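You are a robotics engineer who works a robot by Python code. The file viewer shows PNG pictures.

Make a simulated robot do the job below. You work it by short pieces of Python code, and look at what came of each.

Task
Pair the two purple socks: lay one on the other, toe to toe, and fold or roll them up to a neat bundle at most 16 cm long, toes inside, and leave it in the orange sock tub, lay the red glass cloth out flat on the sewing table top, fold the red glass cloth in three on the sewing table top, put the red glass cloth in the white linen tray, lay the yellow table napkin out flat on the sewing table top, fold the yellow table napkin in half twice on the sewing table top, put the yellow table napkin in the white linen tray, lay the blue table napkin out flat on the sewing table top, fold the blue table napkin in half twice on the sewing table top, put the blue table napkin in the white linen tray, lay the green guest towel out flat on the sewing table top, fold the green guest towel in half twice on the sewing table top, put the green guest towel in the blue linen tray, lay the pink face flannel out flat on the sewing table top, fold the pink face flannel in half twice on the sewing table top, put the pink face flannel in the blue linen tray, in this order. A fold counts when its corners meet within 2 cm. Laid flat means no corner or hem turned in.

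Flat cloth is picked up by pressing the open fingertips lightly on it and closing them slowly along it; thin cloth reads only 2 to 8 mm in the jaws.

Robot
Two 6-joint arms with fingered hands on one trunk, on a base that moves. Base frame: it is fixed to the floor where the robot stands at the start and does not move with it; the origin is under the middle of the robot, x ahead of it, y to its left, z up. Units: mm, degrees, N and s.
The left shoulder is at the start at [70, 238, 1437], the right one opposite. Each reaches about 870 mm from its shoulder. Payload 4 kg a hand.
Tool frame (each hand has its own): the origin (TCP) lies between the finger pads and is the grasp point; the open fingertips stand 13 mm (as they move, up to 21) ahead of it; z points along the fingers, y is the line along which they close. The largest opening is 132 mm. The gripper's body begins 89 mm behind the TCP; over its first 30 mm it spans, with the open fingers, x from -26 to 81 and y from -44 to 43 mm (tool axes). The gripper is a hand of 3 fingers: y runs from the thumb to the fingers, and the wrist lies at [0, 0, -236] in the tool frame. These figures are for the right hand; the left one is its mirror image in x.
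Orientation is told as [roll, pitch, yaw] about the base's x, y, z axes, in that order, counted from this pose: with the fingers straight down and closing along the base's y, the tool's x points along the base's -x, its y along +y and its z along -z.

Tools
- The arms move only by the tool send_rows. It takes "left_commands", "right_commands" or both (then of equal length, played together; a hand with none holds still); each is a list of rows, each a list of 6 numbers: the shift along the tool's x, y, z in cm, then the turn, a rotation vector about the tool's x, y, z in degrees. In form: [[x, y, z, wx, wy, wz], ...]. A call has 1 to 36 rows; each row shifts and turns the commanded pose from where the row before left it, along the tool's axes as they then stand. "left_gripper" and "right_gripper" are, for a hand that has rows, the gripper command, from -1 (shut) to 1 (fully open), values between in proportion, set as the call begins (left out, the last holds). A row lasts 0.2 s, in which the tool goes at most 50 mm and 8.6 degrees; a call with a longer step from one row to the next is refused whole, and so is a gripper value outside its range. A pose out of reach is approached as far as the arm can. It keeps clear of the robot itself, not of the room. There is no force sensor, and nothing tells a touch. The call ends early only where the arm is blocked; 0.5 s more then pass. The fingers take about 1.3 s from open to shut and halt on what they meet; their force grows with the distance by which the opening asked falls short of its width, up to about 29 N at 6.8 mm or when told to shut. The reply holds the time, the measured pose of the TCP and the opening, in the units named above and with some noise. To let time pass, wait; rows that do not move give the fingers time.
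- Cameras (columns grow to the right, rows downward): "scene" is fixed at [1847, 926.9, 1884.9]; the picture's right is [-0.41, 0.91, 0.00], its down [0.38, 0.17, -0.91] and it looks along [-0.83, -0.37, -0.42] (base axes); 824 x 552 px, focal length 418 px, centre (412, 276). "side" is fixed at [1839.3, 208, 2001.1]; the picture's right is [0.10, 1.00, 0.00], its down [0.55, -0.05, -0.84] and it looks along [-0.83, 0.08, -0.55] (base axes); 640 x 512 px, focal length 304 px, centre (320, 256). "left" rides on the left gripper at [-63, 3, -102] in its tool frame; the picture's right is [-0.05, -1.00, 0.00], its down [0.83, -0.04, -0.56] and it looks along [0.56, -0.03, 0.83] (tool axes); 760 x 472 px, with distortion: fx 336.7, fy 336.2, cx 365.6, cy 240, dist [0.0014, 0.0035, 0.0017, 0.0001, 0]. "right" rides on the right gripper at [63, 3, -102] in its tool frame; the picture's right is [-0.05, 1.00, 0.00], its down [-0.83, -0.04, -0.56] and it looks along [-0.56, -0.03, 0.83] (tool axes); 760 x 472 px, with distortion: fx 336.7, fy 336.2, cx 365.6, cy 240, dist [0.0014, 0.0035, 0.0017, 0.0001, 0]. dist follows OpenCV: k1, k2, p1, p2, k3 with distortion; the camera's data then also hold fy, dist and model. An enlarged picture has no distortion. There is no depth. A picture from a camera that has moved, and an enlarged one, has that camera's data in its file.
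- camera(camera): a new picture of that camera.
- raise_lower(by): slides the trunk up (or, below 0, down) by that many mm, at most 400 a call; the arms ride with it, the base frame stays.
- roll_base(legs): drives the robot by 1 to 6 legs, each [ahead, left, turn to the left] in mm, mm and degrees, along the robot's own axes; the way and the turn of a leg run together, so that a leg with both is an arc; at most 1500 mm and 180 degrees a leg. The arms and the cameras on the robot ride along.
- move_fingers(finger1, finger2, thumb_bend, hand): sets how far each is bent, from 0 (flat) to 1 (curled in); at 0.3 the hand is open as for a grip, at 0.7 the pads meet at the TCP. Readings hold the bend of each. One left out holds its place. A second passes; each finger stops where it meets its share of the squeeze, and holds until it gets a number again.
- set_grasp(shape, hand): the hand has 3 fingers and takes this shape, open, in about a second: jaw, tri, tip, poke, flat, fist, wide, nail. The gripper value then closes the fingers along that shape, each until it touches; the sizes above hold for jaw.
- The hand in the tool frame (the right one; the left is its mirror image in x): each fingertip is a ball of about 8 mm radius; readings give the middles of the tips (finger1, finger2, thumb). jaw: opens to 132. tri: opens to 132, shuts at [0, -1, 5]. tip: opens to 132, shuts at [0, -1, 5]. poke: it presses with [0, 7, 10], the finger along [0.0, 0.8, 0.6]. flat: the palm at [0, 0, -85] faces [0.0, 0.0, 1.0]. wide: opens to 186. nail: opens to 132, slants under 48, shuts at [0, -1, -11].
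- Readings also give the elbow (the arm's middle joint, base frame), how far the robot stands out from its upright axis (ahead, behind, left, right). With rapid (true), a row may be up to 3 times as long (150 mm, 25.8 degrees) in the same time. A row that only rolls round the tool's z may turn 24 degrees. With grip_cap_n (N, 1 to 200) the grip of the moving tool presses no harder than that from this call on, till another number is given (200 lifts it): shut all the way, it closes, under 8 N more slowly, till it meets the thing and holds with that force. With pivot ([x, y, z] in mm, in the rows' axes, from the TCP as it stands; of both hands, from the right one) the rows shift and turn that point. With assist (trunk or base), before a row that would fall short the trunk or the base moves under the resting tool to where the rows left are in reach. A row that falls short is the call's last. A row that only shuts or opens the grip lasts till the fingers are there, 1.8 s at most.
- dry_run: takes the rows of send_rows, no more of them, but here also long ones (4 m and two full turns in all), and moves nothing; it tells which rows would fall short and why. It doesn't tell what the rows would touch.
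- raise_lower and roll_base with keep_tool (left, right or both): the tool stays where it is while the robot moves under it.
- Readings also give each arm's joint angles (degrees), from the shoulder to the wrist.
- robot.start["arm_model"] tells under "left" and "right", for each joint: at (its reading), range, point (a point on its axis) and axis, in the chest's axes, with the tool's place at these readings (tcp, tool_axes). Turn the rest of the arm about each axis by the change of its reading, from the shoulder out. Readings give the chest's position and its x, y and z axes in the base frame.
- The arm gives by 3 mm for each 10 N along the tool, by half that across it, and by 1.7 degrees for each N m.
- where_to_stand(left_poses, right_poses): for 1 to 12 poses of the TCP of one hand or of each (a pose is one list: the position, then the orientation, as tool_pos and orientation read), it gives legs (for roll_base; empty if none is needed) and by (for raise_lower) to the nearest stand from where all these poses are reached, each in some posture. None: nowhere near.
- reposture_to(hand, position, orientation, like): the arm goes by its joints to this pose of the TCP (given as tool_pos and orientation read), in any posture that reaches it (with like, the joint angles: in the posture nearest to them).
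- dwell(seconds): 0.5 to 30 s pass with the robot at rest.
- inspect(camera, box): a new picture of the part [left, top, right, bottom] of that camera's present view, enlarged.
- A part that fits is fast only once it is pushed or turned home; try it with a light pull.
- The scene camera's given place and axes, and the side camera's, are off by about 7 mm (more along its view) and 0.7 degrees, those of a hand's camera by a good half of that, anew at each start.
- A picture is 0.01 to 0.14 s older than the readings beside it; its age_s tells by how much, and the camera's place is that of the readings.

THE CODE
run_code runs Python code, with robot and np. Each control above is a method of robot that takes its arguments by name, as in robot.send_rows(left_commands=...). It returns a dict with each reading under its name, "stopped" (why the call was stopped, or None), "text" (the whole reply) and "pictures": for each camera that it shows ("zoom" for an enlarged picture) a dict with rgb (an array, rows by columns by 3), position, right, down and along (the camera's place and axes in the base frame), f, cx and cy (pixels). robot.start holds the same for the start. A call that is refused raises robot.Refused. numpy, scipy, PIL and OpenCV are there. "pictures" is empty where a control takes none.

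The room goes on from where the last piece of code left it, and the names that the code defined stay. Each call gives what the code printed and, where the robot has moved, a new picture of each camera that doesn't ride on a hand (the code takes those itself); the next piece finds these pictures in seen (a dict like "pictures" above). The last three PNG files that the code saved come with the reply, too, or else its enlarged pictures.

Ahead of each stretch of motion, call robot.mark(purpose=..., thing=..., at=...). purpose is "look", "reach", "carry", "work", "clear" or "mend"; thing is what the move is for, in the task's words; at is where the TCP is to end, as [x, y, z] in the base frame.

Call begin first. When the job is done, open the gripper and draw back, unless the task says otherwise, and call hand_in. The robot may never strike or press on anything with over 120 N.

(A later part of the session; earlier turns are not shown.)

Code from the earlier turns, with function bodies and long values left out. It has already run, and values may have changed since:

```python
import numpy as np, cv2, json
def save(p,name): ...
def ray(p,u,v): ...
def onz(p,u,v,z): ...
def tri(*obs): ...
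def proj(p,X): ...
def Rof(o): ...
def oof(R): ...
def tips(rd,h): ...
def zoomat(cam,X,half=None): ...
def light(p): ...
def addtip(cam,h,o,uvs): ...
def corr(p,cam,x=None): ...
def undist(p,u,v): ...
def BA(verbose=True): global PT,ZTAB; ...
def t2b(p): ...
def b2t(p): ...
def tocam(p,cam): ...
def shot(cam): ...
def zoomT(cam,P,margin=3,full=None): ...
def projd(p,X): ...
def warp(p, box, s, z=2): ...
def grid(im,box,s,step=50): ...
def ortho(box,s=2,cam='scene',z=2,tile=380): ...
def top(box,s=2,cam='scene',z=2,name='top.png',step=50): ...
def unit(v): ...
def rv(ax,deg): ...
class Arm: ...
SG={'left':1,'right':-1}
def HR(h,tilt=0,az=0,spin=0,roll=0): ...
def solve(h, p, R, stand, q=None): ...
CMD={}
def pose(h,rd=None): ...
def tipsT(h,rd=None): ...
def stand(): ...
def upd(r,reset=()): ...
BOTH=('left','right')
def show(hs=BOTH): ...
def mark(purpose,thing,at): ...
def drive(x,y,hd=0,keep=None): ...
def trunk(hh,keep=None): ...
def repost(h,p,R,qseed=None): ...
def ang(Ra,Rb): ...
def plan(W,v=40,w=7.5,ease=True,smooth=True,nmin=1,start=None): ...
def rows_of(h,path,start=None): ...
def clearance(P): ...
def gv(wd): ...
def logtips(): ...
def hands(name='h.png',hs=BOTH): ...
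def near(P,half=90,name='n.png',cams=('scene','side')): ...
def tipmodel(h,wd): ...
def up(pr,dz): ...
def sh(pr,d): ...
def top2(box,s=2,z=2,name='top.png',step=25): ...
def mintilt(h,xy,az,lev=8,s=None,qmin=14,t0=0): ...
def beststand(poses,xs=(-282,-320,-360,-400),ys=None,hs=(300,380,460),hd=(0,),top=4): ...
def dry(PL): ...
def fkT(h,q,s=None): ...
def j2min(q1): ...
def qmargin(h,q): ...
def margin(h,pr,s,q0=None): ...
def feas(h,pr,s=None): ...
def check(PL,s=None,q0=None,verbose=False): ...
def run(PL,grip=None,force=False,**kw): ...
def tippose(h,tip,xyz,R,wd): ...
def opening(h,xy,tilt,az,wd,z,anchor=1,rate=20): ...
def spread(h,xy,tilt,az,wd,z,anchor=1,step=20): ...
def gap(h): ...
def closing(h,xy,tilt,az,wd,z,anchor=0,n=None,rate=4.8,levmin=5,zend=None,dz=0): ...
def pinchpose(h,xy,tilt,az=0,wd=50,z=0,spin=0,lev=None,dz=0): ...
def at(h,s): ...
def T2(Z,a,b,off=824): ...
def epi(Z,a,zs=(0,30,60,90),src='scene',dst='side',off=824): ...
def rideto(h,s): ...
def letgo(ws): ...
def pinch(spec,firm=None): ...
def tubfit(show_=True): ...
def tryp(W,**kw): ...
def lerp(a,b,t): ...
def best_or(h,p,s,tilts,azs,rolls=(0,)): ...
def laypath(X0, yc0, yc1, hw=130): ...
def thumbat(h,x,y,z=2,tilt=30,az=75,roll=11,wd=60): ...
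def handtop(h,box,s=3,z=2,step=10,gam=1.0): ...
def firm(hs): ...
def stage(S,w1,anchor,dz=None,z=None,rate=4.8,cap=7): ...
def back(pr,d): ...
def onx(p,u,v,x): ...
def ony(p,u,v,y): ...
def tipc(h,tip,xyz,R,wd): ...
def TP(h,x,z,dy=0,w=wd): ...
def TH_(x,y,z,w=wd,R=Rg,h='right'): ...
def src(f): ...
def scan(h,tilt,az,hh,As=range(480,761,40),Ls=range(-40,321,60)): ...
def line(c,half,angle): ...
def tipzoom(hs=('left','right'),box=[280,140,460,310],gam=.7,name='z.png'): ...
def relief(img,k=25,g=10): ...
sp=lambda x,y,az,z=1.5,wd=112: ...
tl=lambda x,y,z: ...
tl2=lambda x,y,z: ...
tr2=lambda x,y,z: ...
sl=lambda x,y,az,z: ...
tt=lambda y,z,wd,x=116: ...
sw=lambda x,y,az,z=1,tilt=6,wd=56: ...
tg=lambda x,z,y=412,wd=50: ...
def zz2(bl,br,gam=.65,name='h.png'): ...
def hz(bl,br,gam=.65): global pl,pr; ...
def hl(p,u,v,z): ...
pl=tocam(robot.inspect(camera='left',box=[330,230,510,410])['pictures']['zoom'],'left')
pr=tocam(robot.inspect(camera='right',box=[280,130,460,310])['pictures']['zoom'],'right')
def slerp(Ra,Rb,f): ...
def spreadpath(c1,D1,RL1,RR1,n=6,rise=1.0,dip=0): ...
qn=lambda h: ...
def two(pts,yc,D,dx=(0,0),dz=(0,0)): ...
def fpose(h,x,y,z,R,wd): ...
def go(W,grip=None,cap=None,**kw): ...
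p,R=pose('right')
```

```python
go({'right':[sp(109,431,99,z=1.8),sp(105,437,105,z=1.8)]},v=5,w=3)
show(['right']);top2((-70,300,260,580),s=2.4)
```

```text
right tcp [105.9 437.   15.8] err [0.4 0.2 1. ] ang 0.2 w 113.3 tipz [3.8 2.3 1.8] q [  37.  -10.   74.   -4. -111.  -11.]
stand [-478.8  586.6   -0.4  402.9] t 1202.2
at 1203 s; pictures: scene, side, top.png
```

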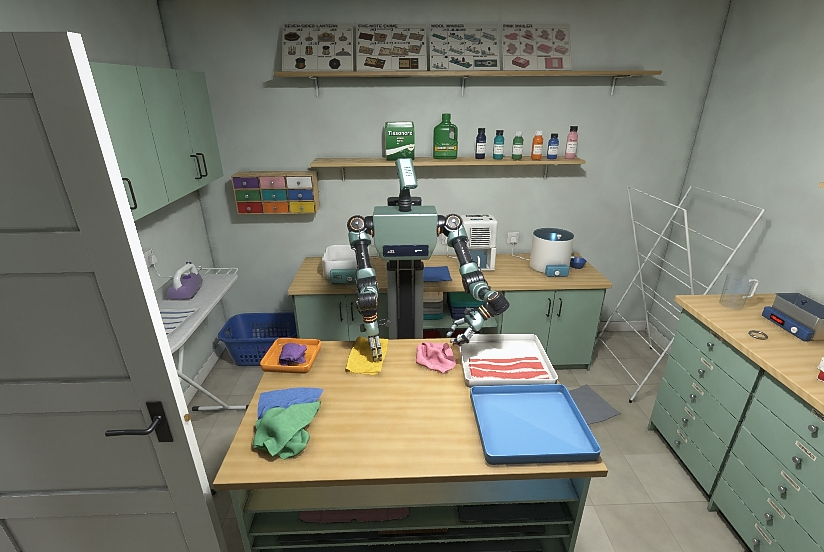

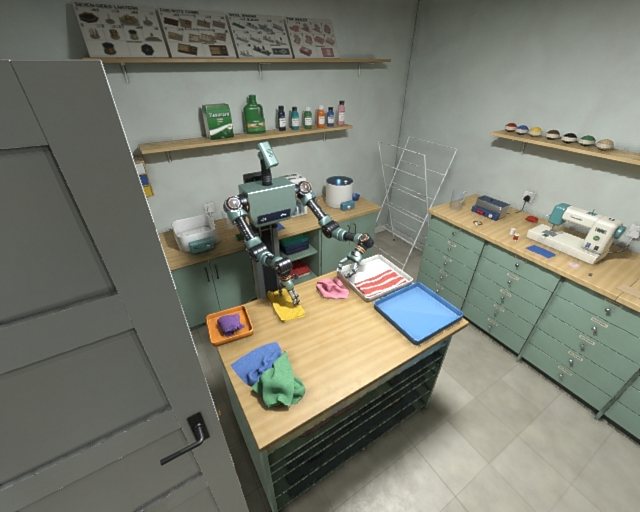

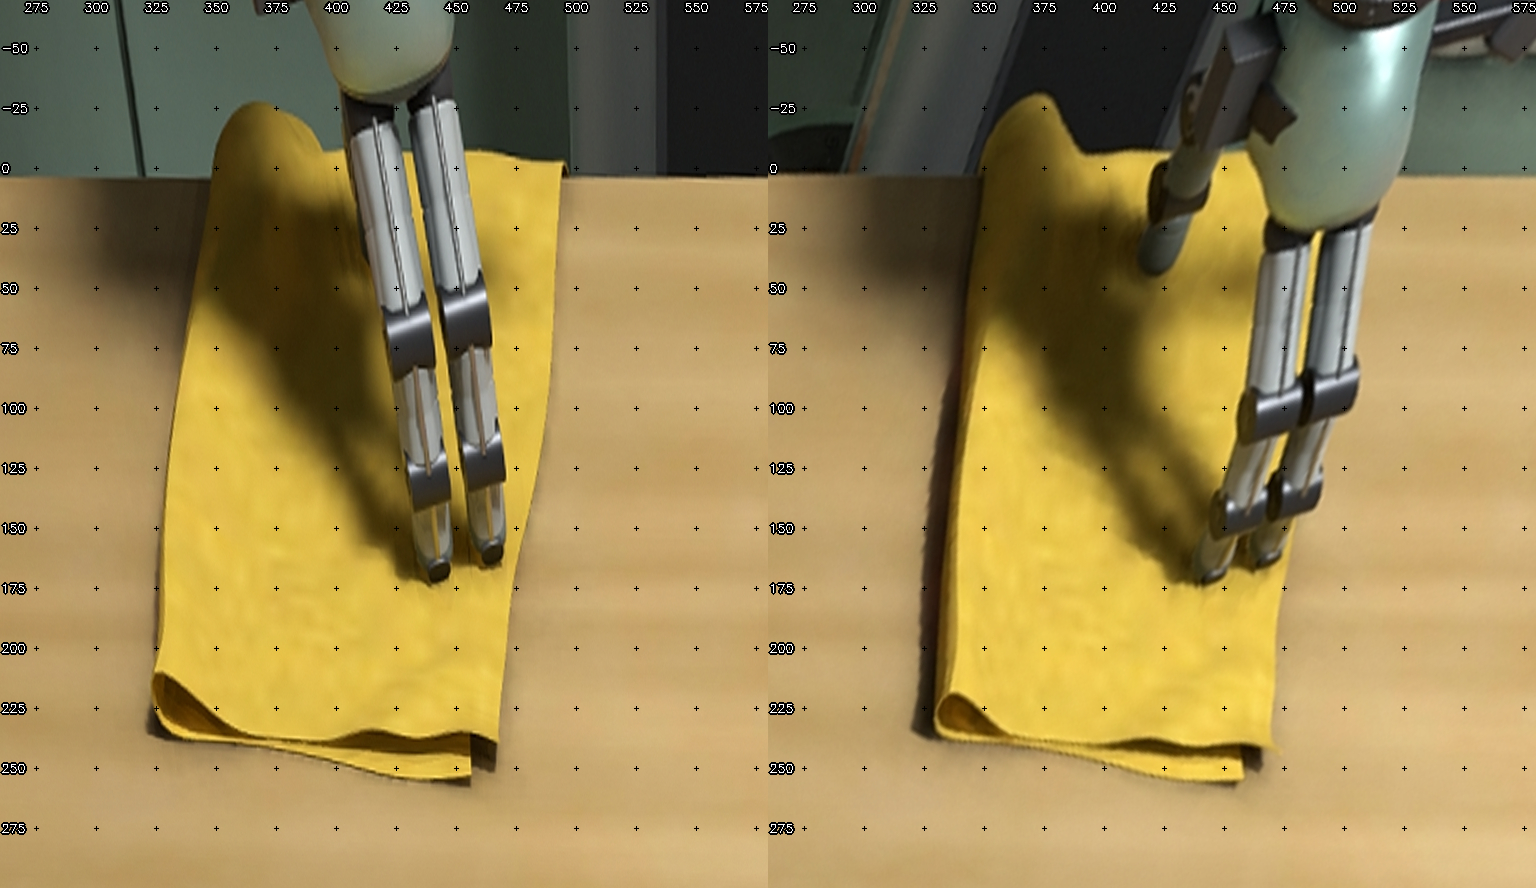

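```python
mark('clear','yellow table napkin',[130,420,70])
go({'right':[sp(105,437,105,z=16),(np.array([135,420,70.]),HR('right',26,80,-10,0))]},v=[10,30],grip={'right':112})
assert tipsT('right')[:,2].min()>45
drive(-477,415)
for h in BOTH: CMD[h]=pose(h)
print(stand());show(BOTH)
top2((-60,320,-40,520),s=1.4,z=36)
Rp=HR('right',30,75,-80,0)
print([round(float(margin('right',fpose('right',x,y,z,Rp,36),stand(),qn('right'))),0) for x,y,z in((135,100,110),(135,-50,80),(135,-45,8),(148,25,8))])
```

```text
(np.float64(-472.65887883761445), np.float64(418.622926099335), 0.41000000000000014, np.float64(403.5))
left tcp [174.6 596.9 108.6] err [0. 0. 0.] ang 0.0 w 30.5 tipz [104.1  85.3 101.5] q [ 42.  15.  62.  65. -95.  25.]
right tcp [144.2 257.5  71.8] err [0. 0. 0.] ang 0.0 w 112.3 tipz [59.  48.6 65.4] q [  41.    4.   74.   30. -109.   29.]
stand [-472.7  418.6    0.4  403.5] t 1206.5
[4.0, 10.0, 15.0, 17.0]
at 1207 s; pictures: scene, side, top.png
```

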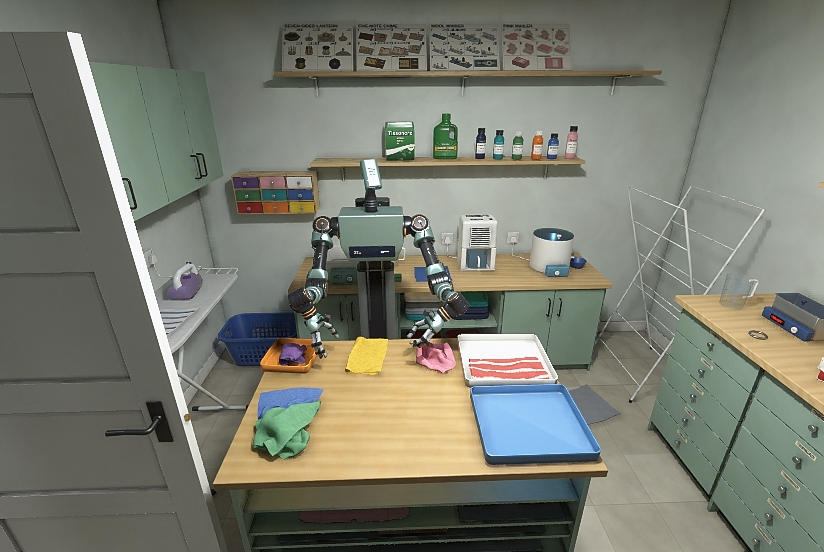

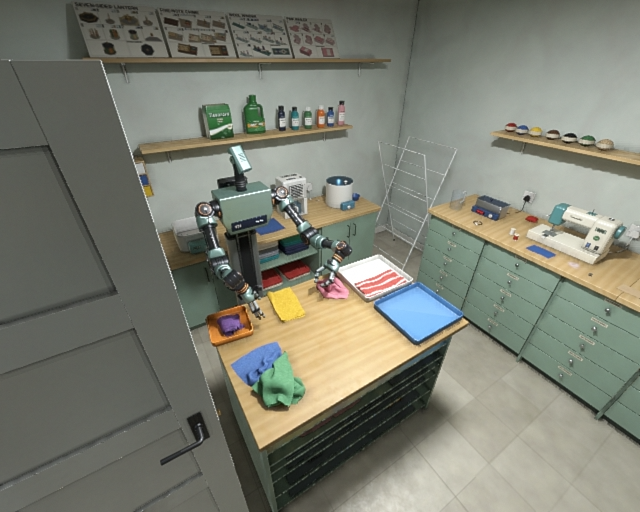

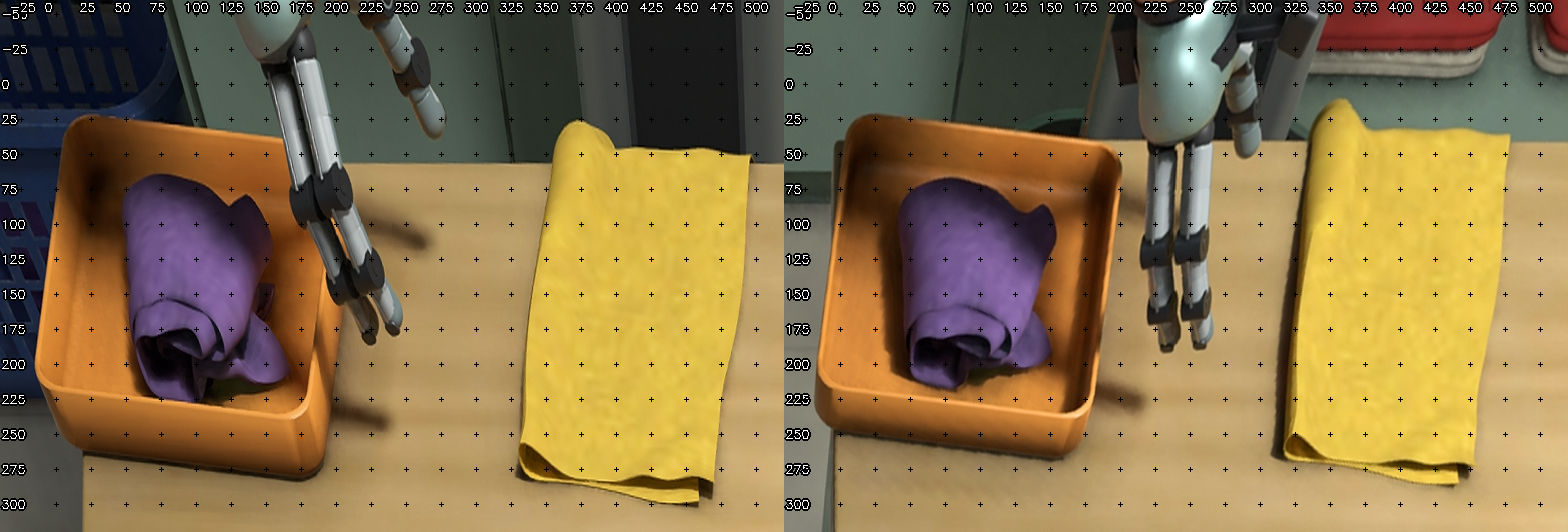

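```python
mark('mend','orange sock tub',[136,45,35])
R0=CMD['right'][1]
W={'right':[(np.array([146,200,112.]),slerp(R0,Rp,.3)),(np.array([146,90,122.]),slerp(R0,Rp,.7)),fpose('right',138,-25,82,Rp,36),fpose('right',134,-38,40,Rp,36),fpose('right',134,-32,9,Rp,36),fpose('right',134,-14,9,Rp,36),fpose('right',139,31,9,Rp,36)]}
go(W,grip={'right':36},v=[35,40,40,25,15,10,8])
show(['right']);top2((-60,320,-40,520),s=1.4,z=36)
```

```text
right tcp [138.2  50.1  34.3] err [-1.5 -1.  -1. ] ang 0.2 w 35.6 tipz [10.5  7.1 35.3] q [ 42.  28.  56.  52. -99.  85.]
stand [-472.9  418.8    0.4  403.5] t 1211.6
at 1212 s; pictures: scene, side, top.png
```

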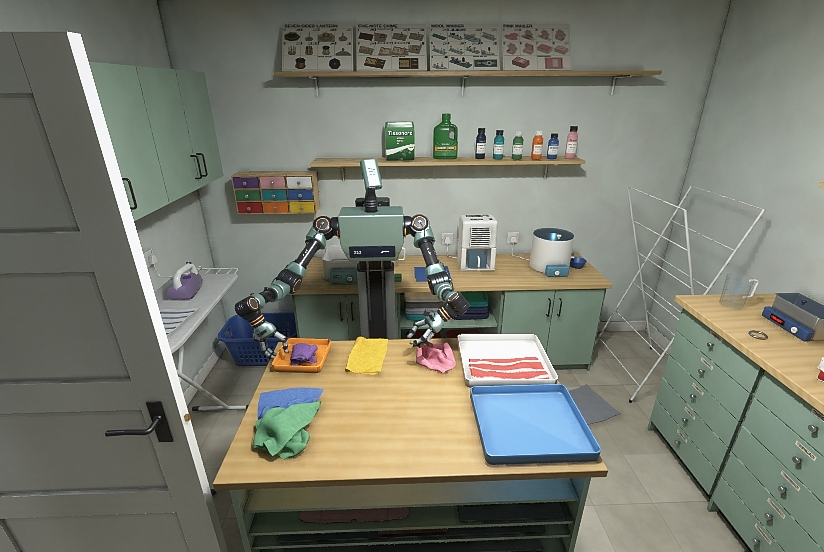

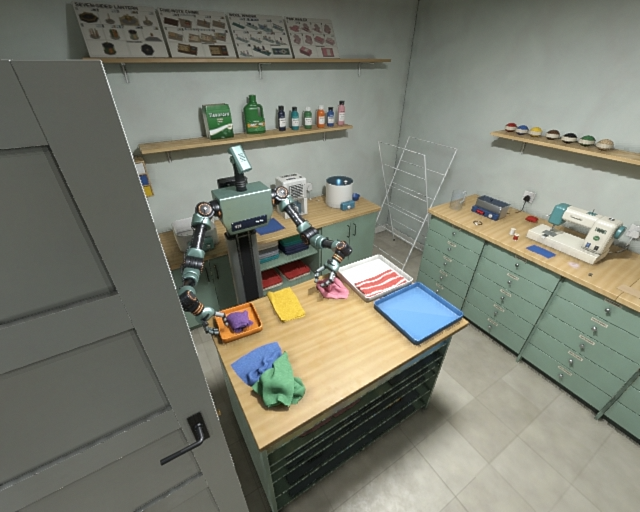

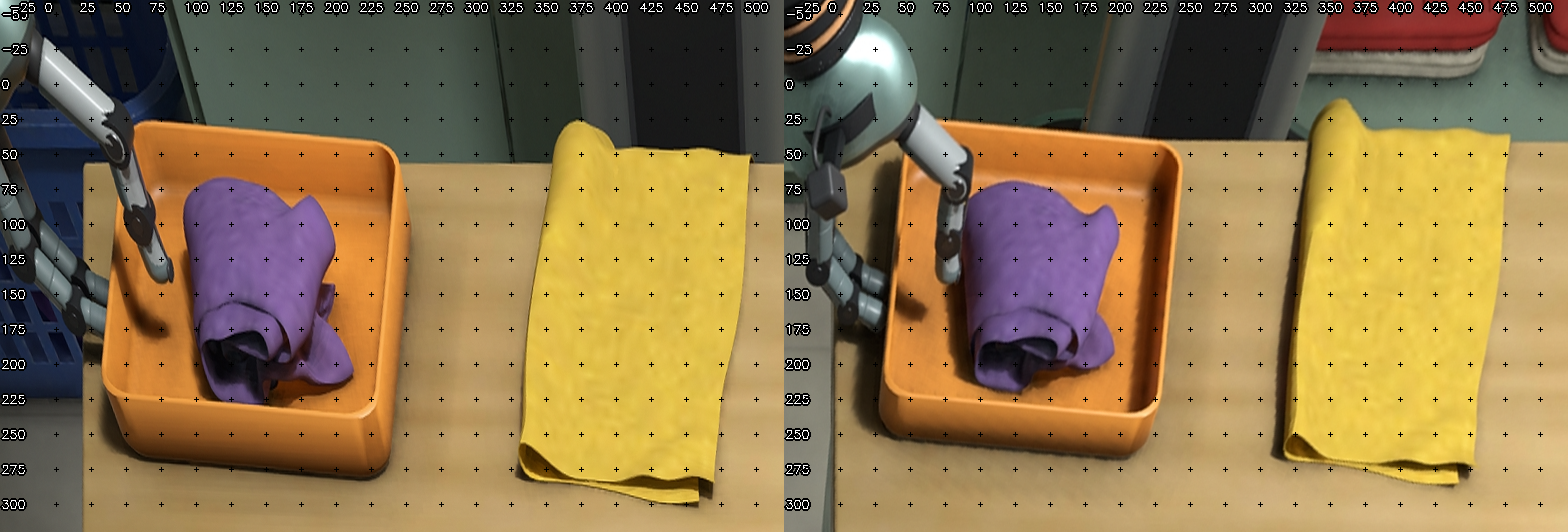

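```python
Rh={h:HR(h,58,88,0,62) for h in BOTH}
Y={'left':478,'right':366}
pR,RR=CMD['right'];pL,RL=CMD['left']
eR=tipc('right',2,(-66,Y['right']-12,0),Rh['right'],72);eL=tipc('left',2,(-66,Y['left']+12,0),Rh['left'],72)
W={'right':[(pR+[0,-8,10],RR),(pR+[-15,-8,75],slerp(RR,eR[1],.1)),(np.array([50,170,135.]),slerp(RR,eR[1],.5)),(eR[0]+[0,-30,55],slerp(RR,eR[1],.9)),eR],
   'left':[(pL+[-2,0,0],RL),(pL+[-25,-5,8],slerp(RL,eL[1],.1)),(np.array([60,560,120.]),slerp(RL,eL[1],.5)),(eL[0]+[0,25,55],slerp(RL,eL[1],.9)),eL]}
mark('reach','yellow table napkin',eR[0])
go(W,grip={'left':72,'right':72},v=[12,35,42,42,25])
show(BOTH)
P=hands('h.png');Z=near([(-20,420,-10)],75)
```

```text
left tcp [-48.2 493.5  39.6] err [-1.3 -0.7 -1.2] ang 0.4 w 71.2 tipz [74.  64.3 -9.6] q [-19.   8. 116.  77. -59. -49.]
right tcp [-48.4 350.5  39.6] err [-1.5  0.6 -1.2] ang 0.4 w 71.8 tipz [72.2 64.7 -9.7] q [-20.   8. 116.  76. -59. -50.]
stand [-476.6  419.6    0.4  401.3] t 1216.5
at 1216 s; pictures: scene, side, h.png, n.png
```

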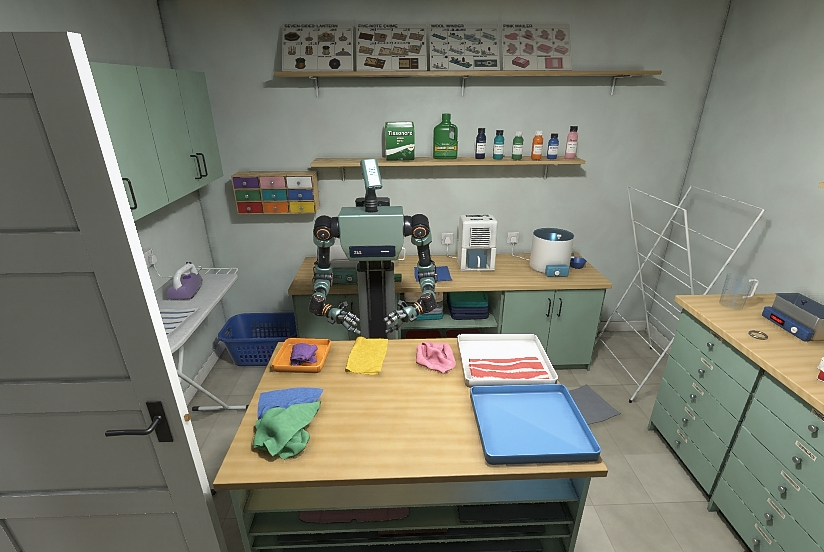

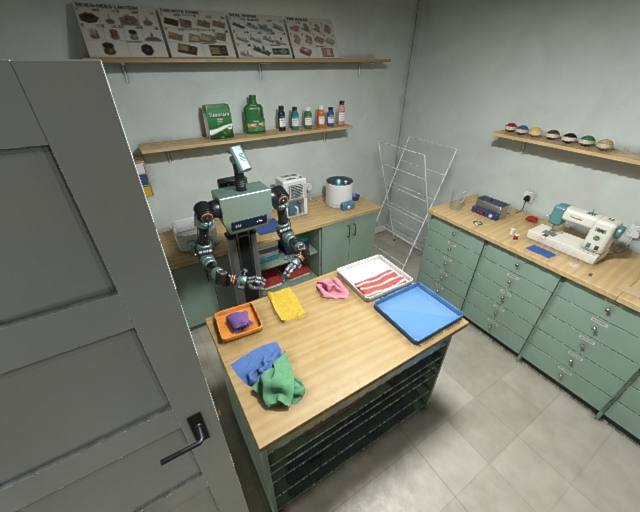

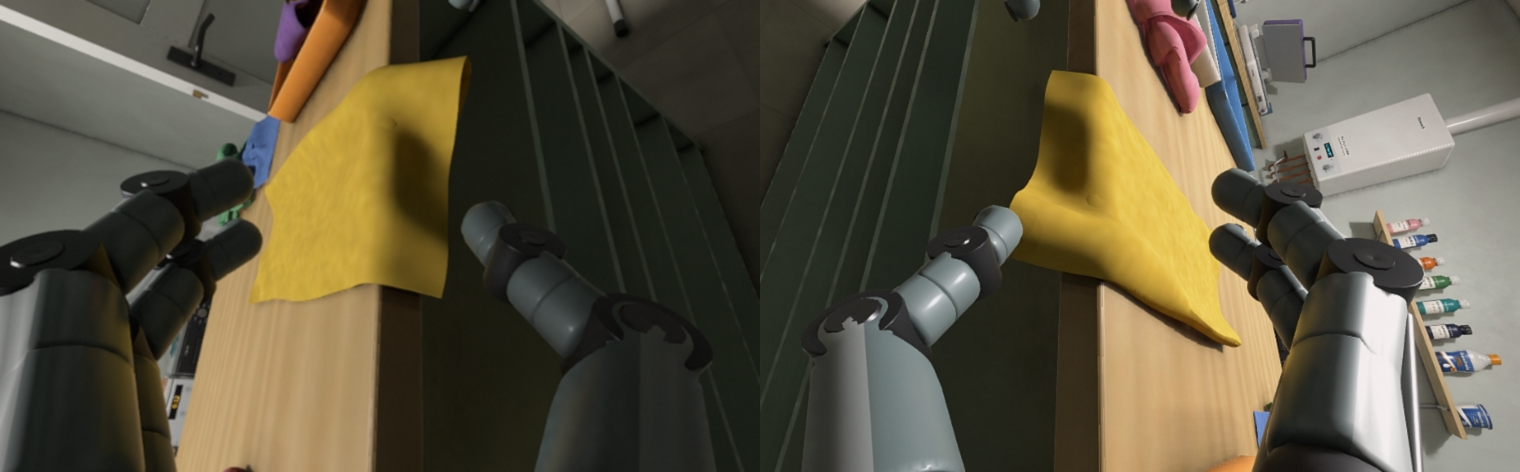

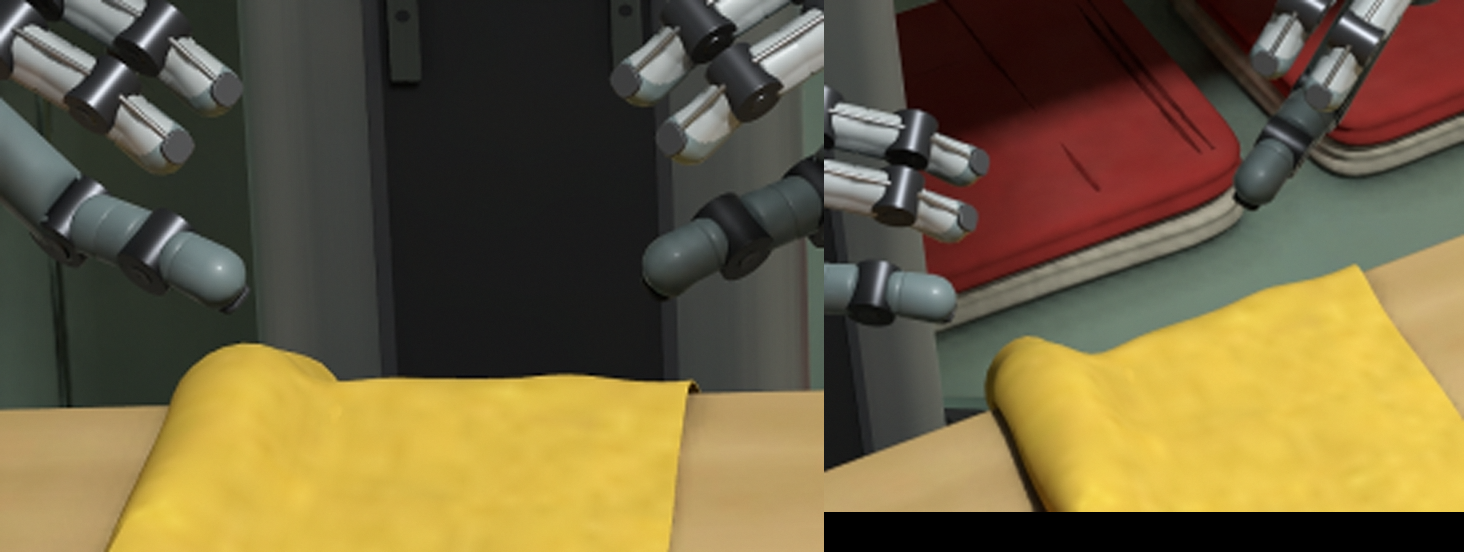

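```python
print(tri((P['left'],442,297),(P['right'],1052-760,71)))
hz([330,20,520,320],[200,40,390,340])
```

```text
(array([-20.5, 499.5, -23.2]), [1.0, 1.0])
at 1216 s; pictures: h.png
```

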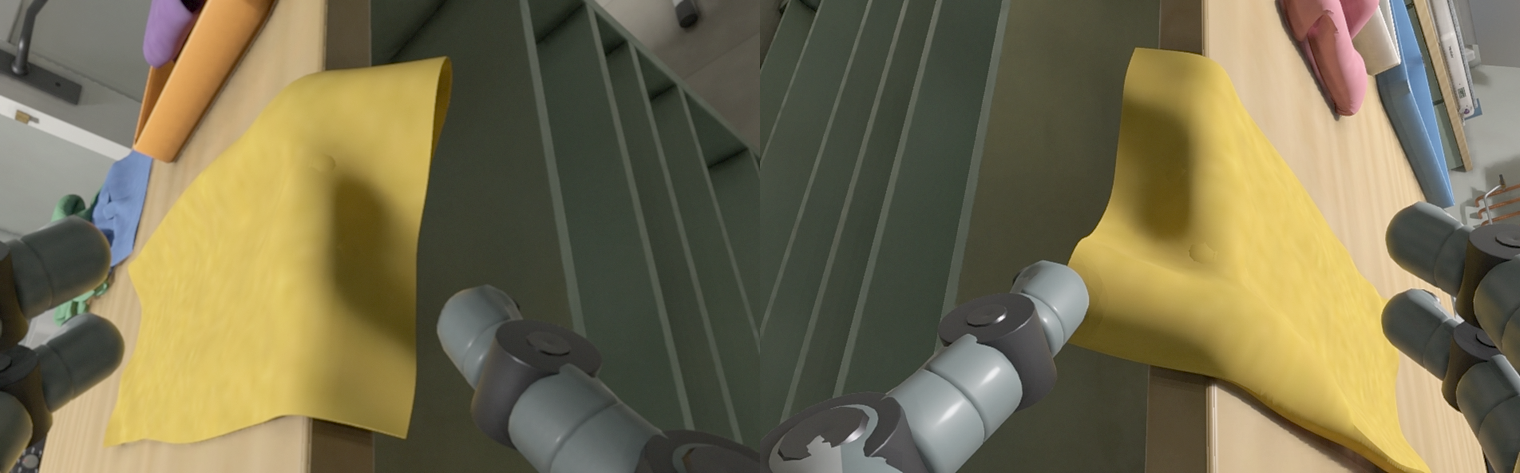

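```python
Y={'left':483,'right':368}
path=[(-62,-20),(-45,-45),(-24,-50),(-8.5,-44),(-9,-28),(-12,-14),(-15,-5)]
W={h:[tipc(h,2,(x-(3 if h=='right' and i>4 else 0),Y[h]+SG[h]*(8 if i==0 else 0),z),Rh[h],72) for i,(x,z) in enumerate(path)] for h in BOTH}
print(SG)
mark('reach','yellow table napkin',W['right'][-1][0])
go(W,v=[20,18,14,10,10,8,6])
for h in BOTH: print(tipsT(h).round(0))
hz([330,100,560,330],[170,100,400,330]);Z=near([(-20,420,-10)],75)
```

```text
{'left': 1, 'right': -1}
[[ 19. 477.  77.]
 [ 36. 490.  68.]
 [-14. 483.  -6.]]
[[ 15. 376.  75.]
 [ 33. 363.  68.]
 [-18. 370.  -6.]]
at 1220 s; pictures: scene, side, h.png, n.png
```

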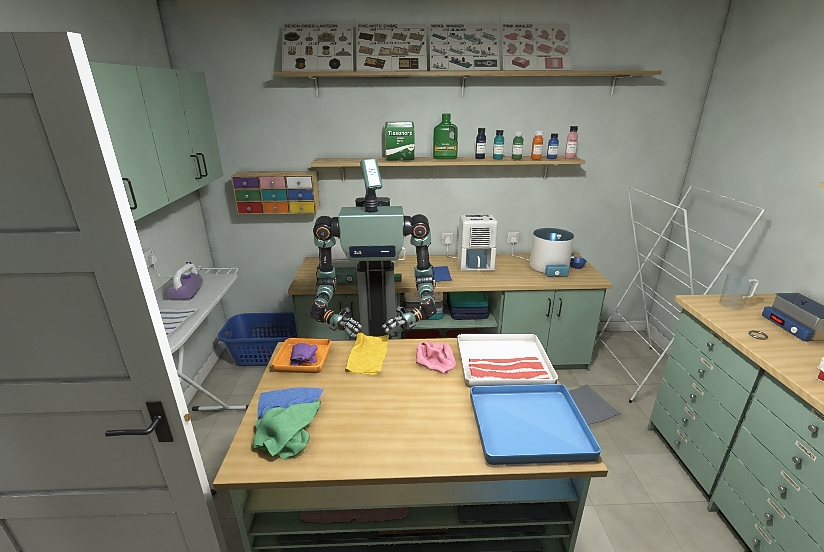

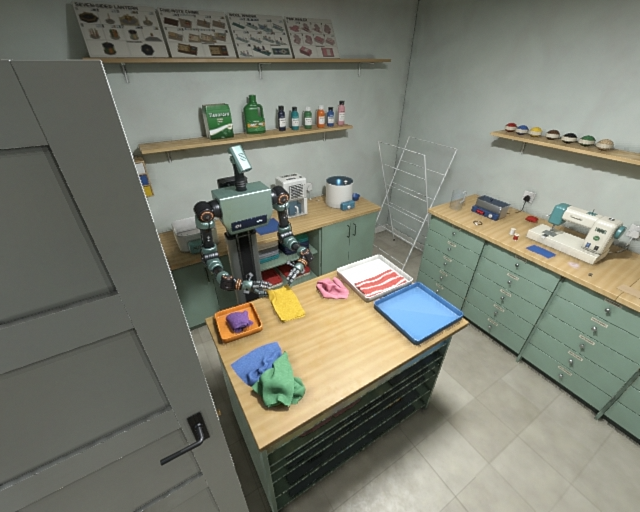

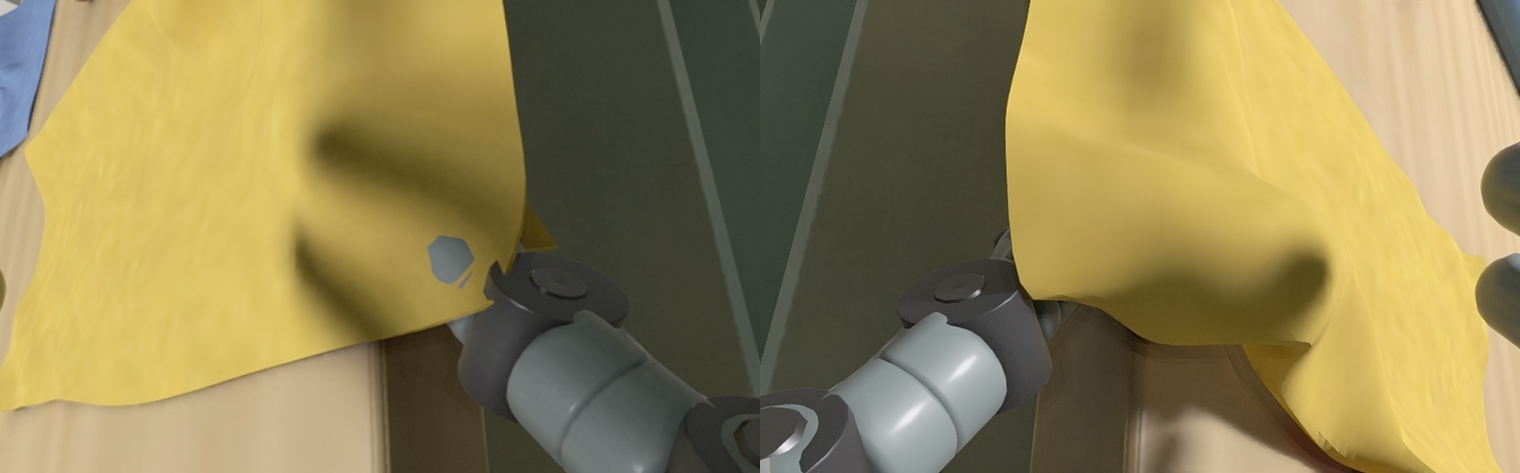

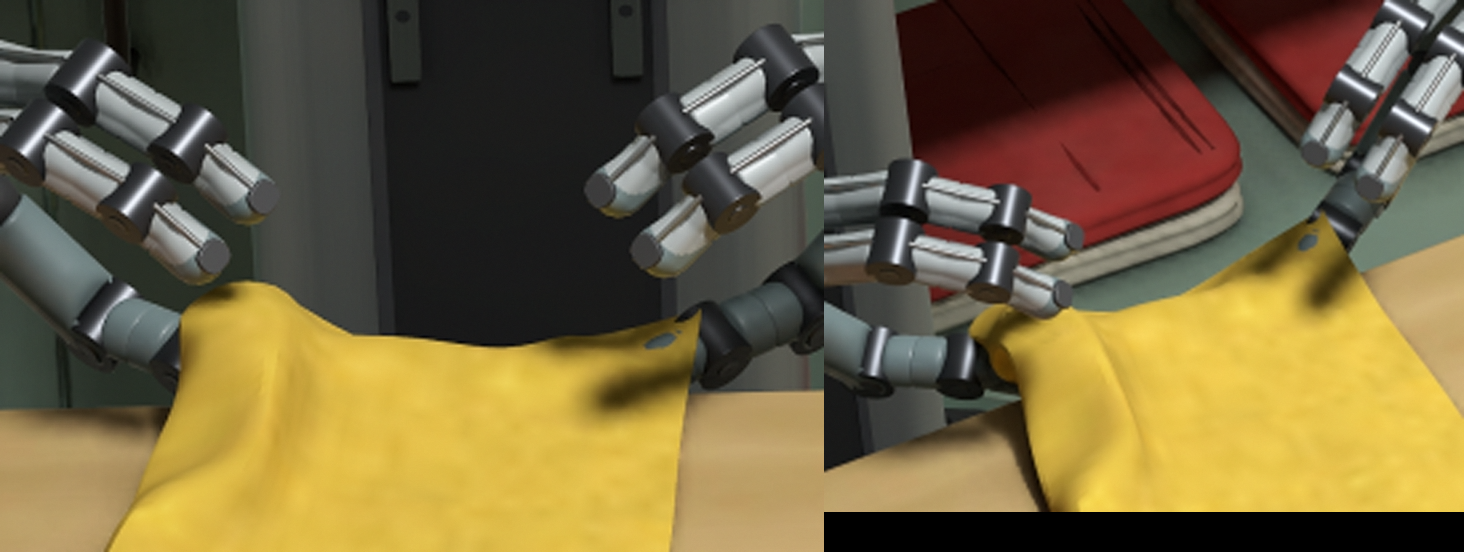

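```python
P=hands('h2.png')
T=tipsT('left')[2]
print(proj(P['right'],T),proj(P['left'],T),proj(P['left'],tipsT('right')[2]))
hz([420,160,540,280],[220,0,360,120])
```

```text
[267.5  30.7] [481.2 240. ] [469.   20.7]
at 1220 s; pictures: h2.png, h.png
```

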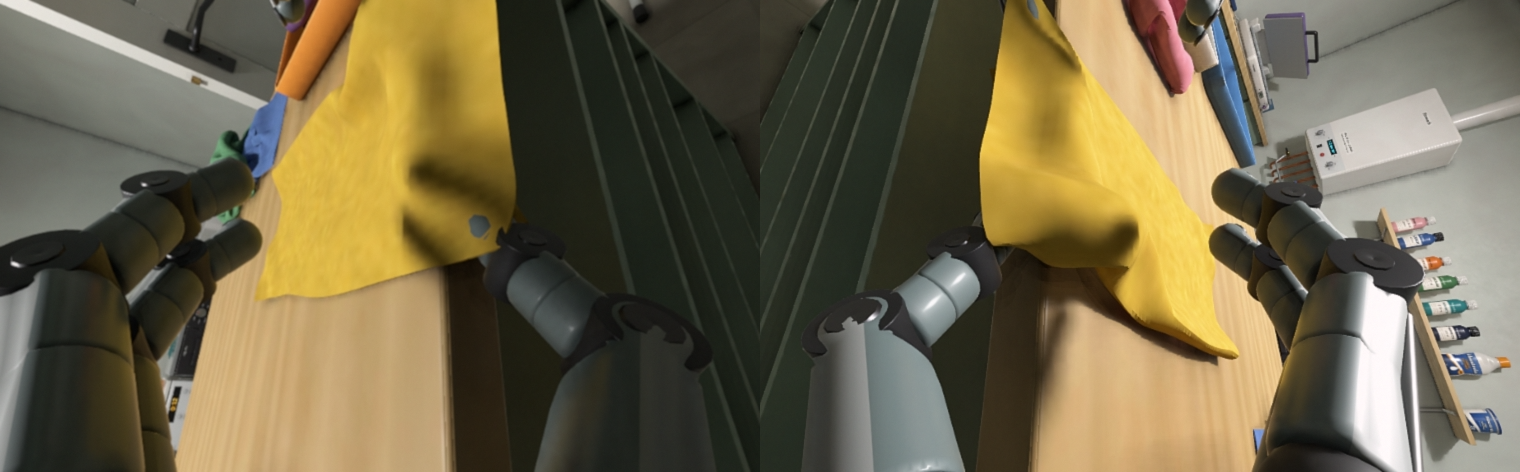

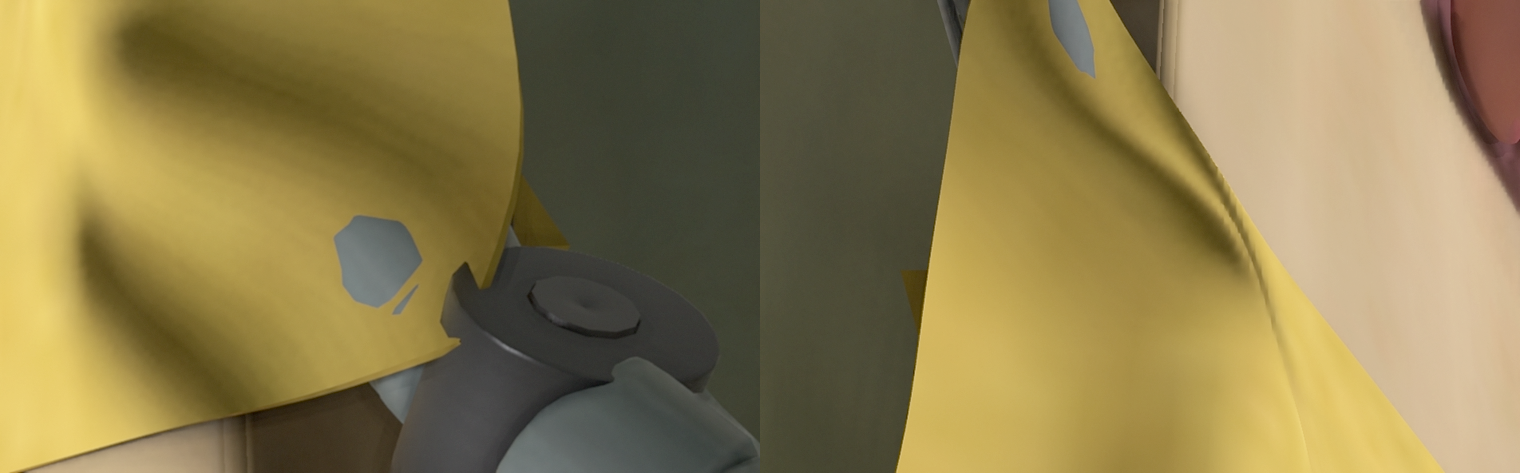

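```python
print(tri((pl,570,245),(pr,903-760,271)))
```

```text
(array([-16.6, 470. , -31.2]), [0.7, 0.7])
at 1220 s; pictures: none, as the robot has not moved
```

```python
mark('mend','yellow table napkin',tipc('left',2,(-15,492,-10),Rh['left'],72)[0])
go({'left':[tipc('left',2,(-16,493,-9),Rh['left'],72)]},v=6)
hz([420,160,540,280],[220,0,360,120])
```

```text
at 1220 s; pictures: scene, side, h.png
```

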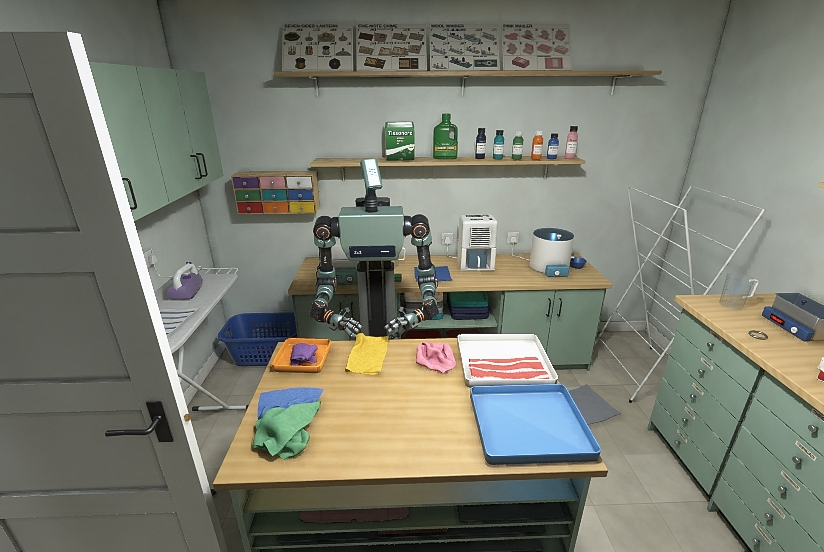

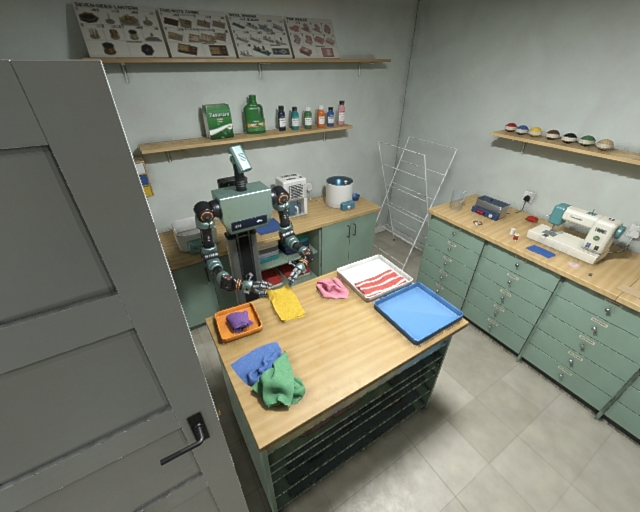

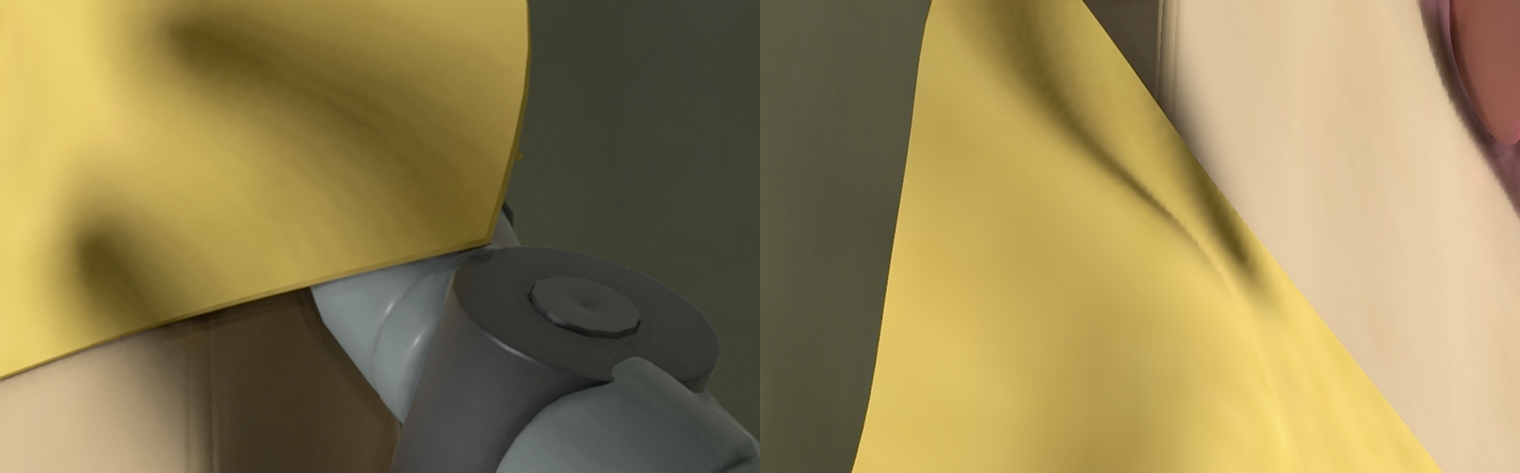

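```python
o,d=ray(pl,522,157)
for x in(-13,-16.6,-20): print((o+d*(x-o[0])/d[0]).round(1))
o,d=ray(pl,490,243)
for x in(-24,-28,-32): print('top',(o+d*(x-o[0])/d[0]).round(1))
Z=near([(-10,485,-5)],35)
```

```text
[-13.  466.4 -37.1]
[-16.6 469.9 -31.7]
[-20.  473.1 -26.6]
top [-24.  487.9 -14.2]
top [-28.  491.1  -8.6]
top [-32.  494.2  -3. ]
at 1220 s; pictures: n.png
```

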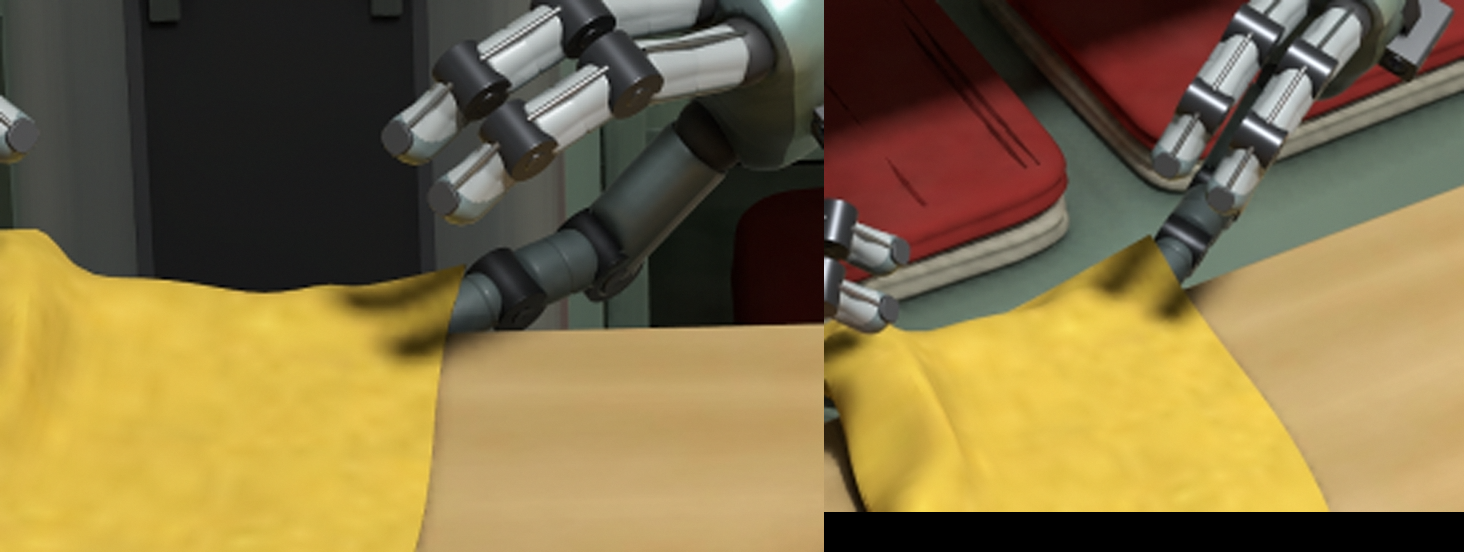

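```python
def closeth(T,w0,w1=0,rate=4.8,cap=200,R=None):
    """close with the thumbs staying at T[h]"""
    n=int(np.ceil((w0-max(w1,0))/rate))+1
    PL={h:[tipc(h,2,T[h],CMD[h][1] if R is None else R[h],max(w0-rate*(i+1),w1 if w1>0 else -4)) for i in range(n)] for h in T}
    run(PL,grip={h:w1 for h in T},grip_cap_n=cap);print({h:gap(h).round(1) for h in T})
mark('mend','yellow table napkin',tipc('left',2,(-17,484,-3),Rh['left'],0)[0])
go({'left':[tipc('left',2,(-17,484,-3),Rh['left'],72)]},v=6)
closeth({'left':(-18,484,-2)},72,cap=14)
Z=near([(-10,470,5)],55);P=hands('h.png')
```

```text
{'left': array([ 9.5, 10.6])}
at 1225 s; pictures: scene, side, n.png, h.png
```

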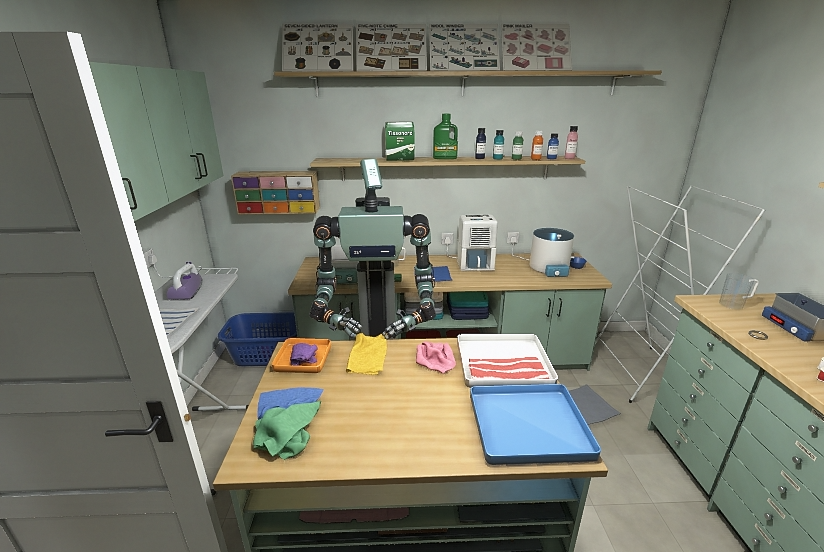

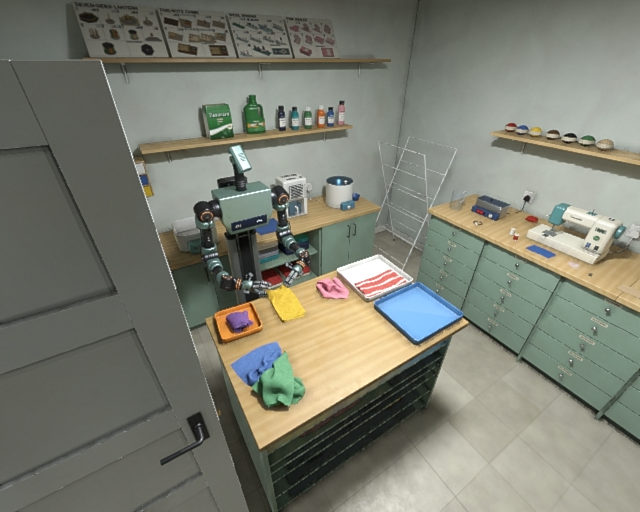

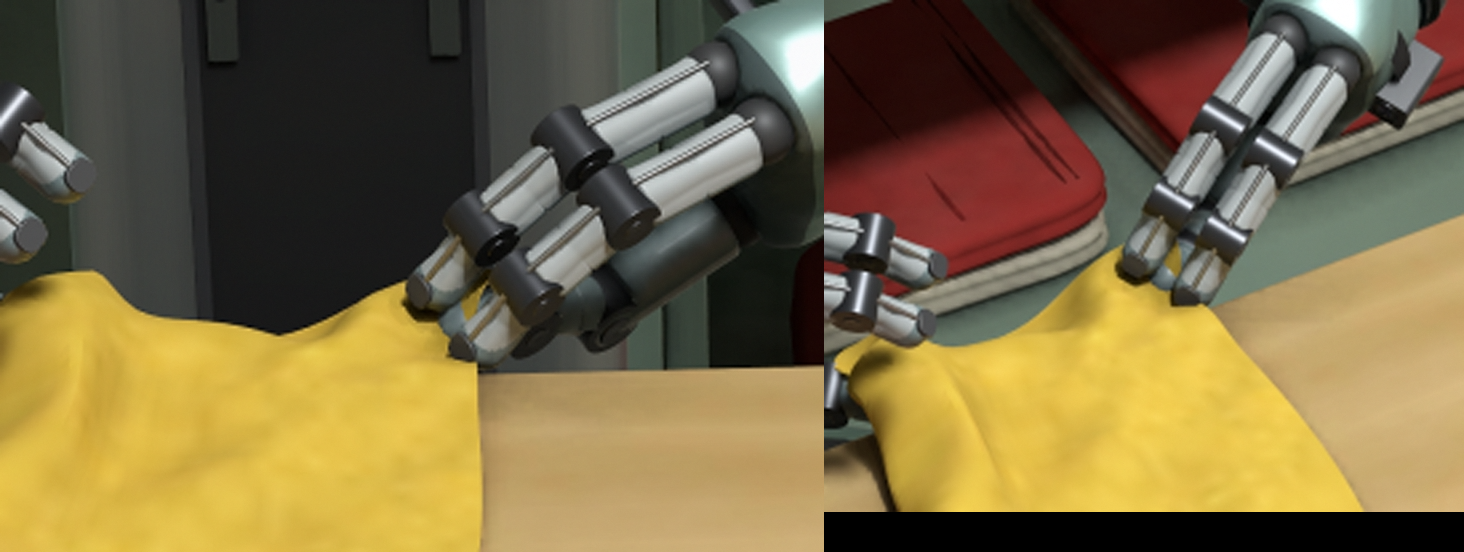

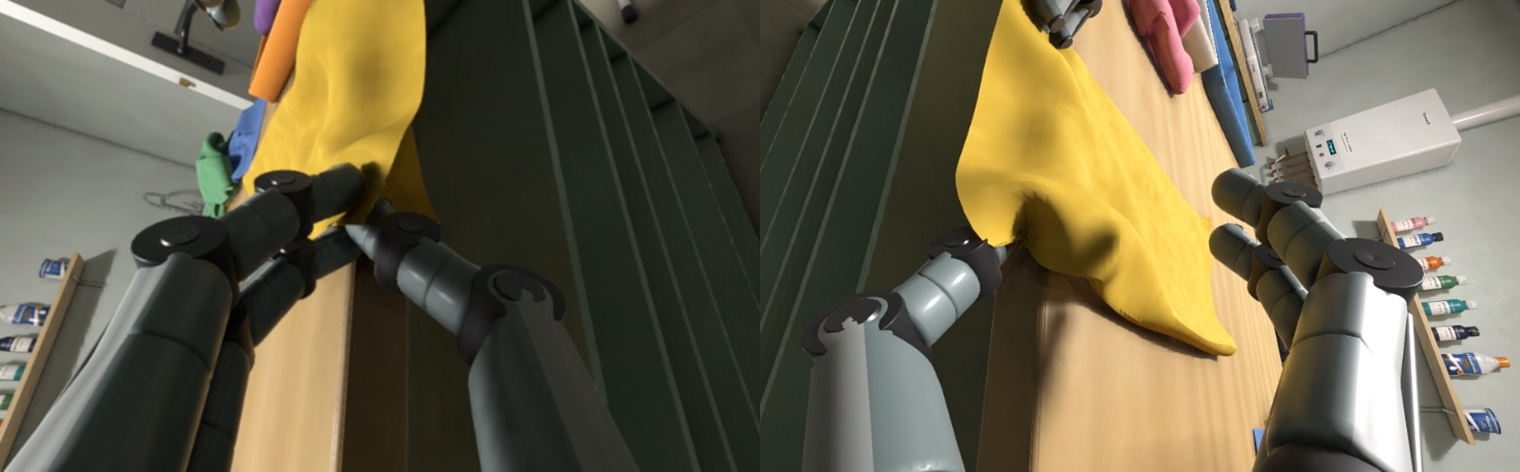

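```python
RL=Rh['left']
go({'left':[tipc('left',2,(-14,474,20),RL,-4),tipc('left',2,(-6,456,42),RL,-4)]},v=9)
Z=near([(20,430,10)],95);P=hands('h.png');top2((-70,300,260,580),s=2.4)
```

```text
at 1227 s; pictures: scene, side, n.png, h.png, top.png
```

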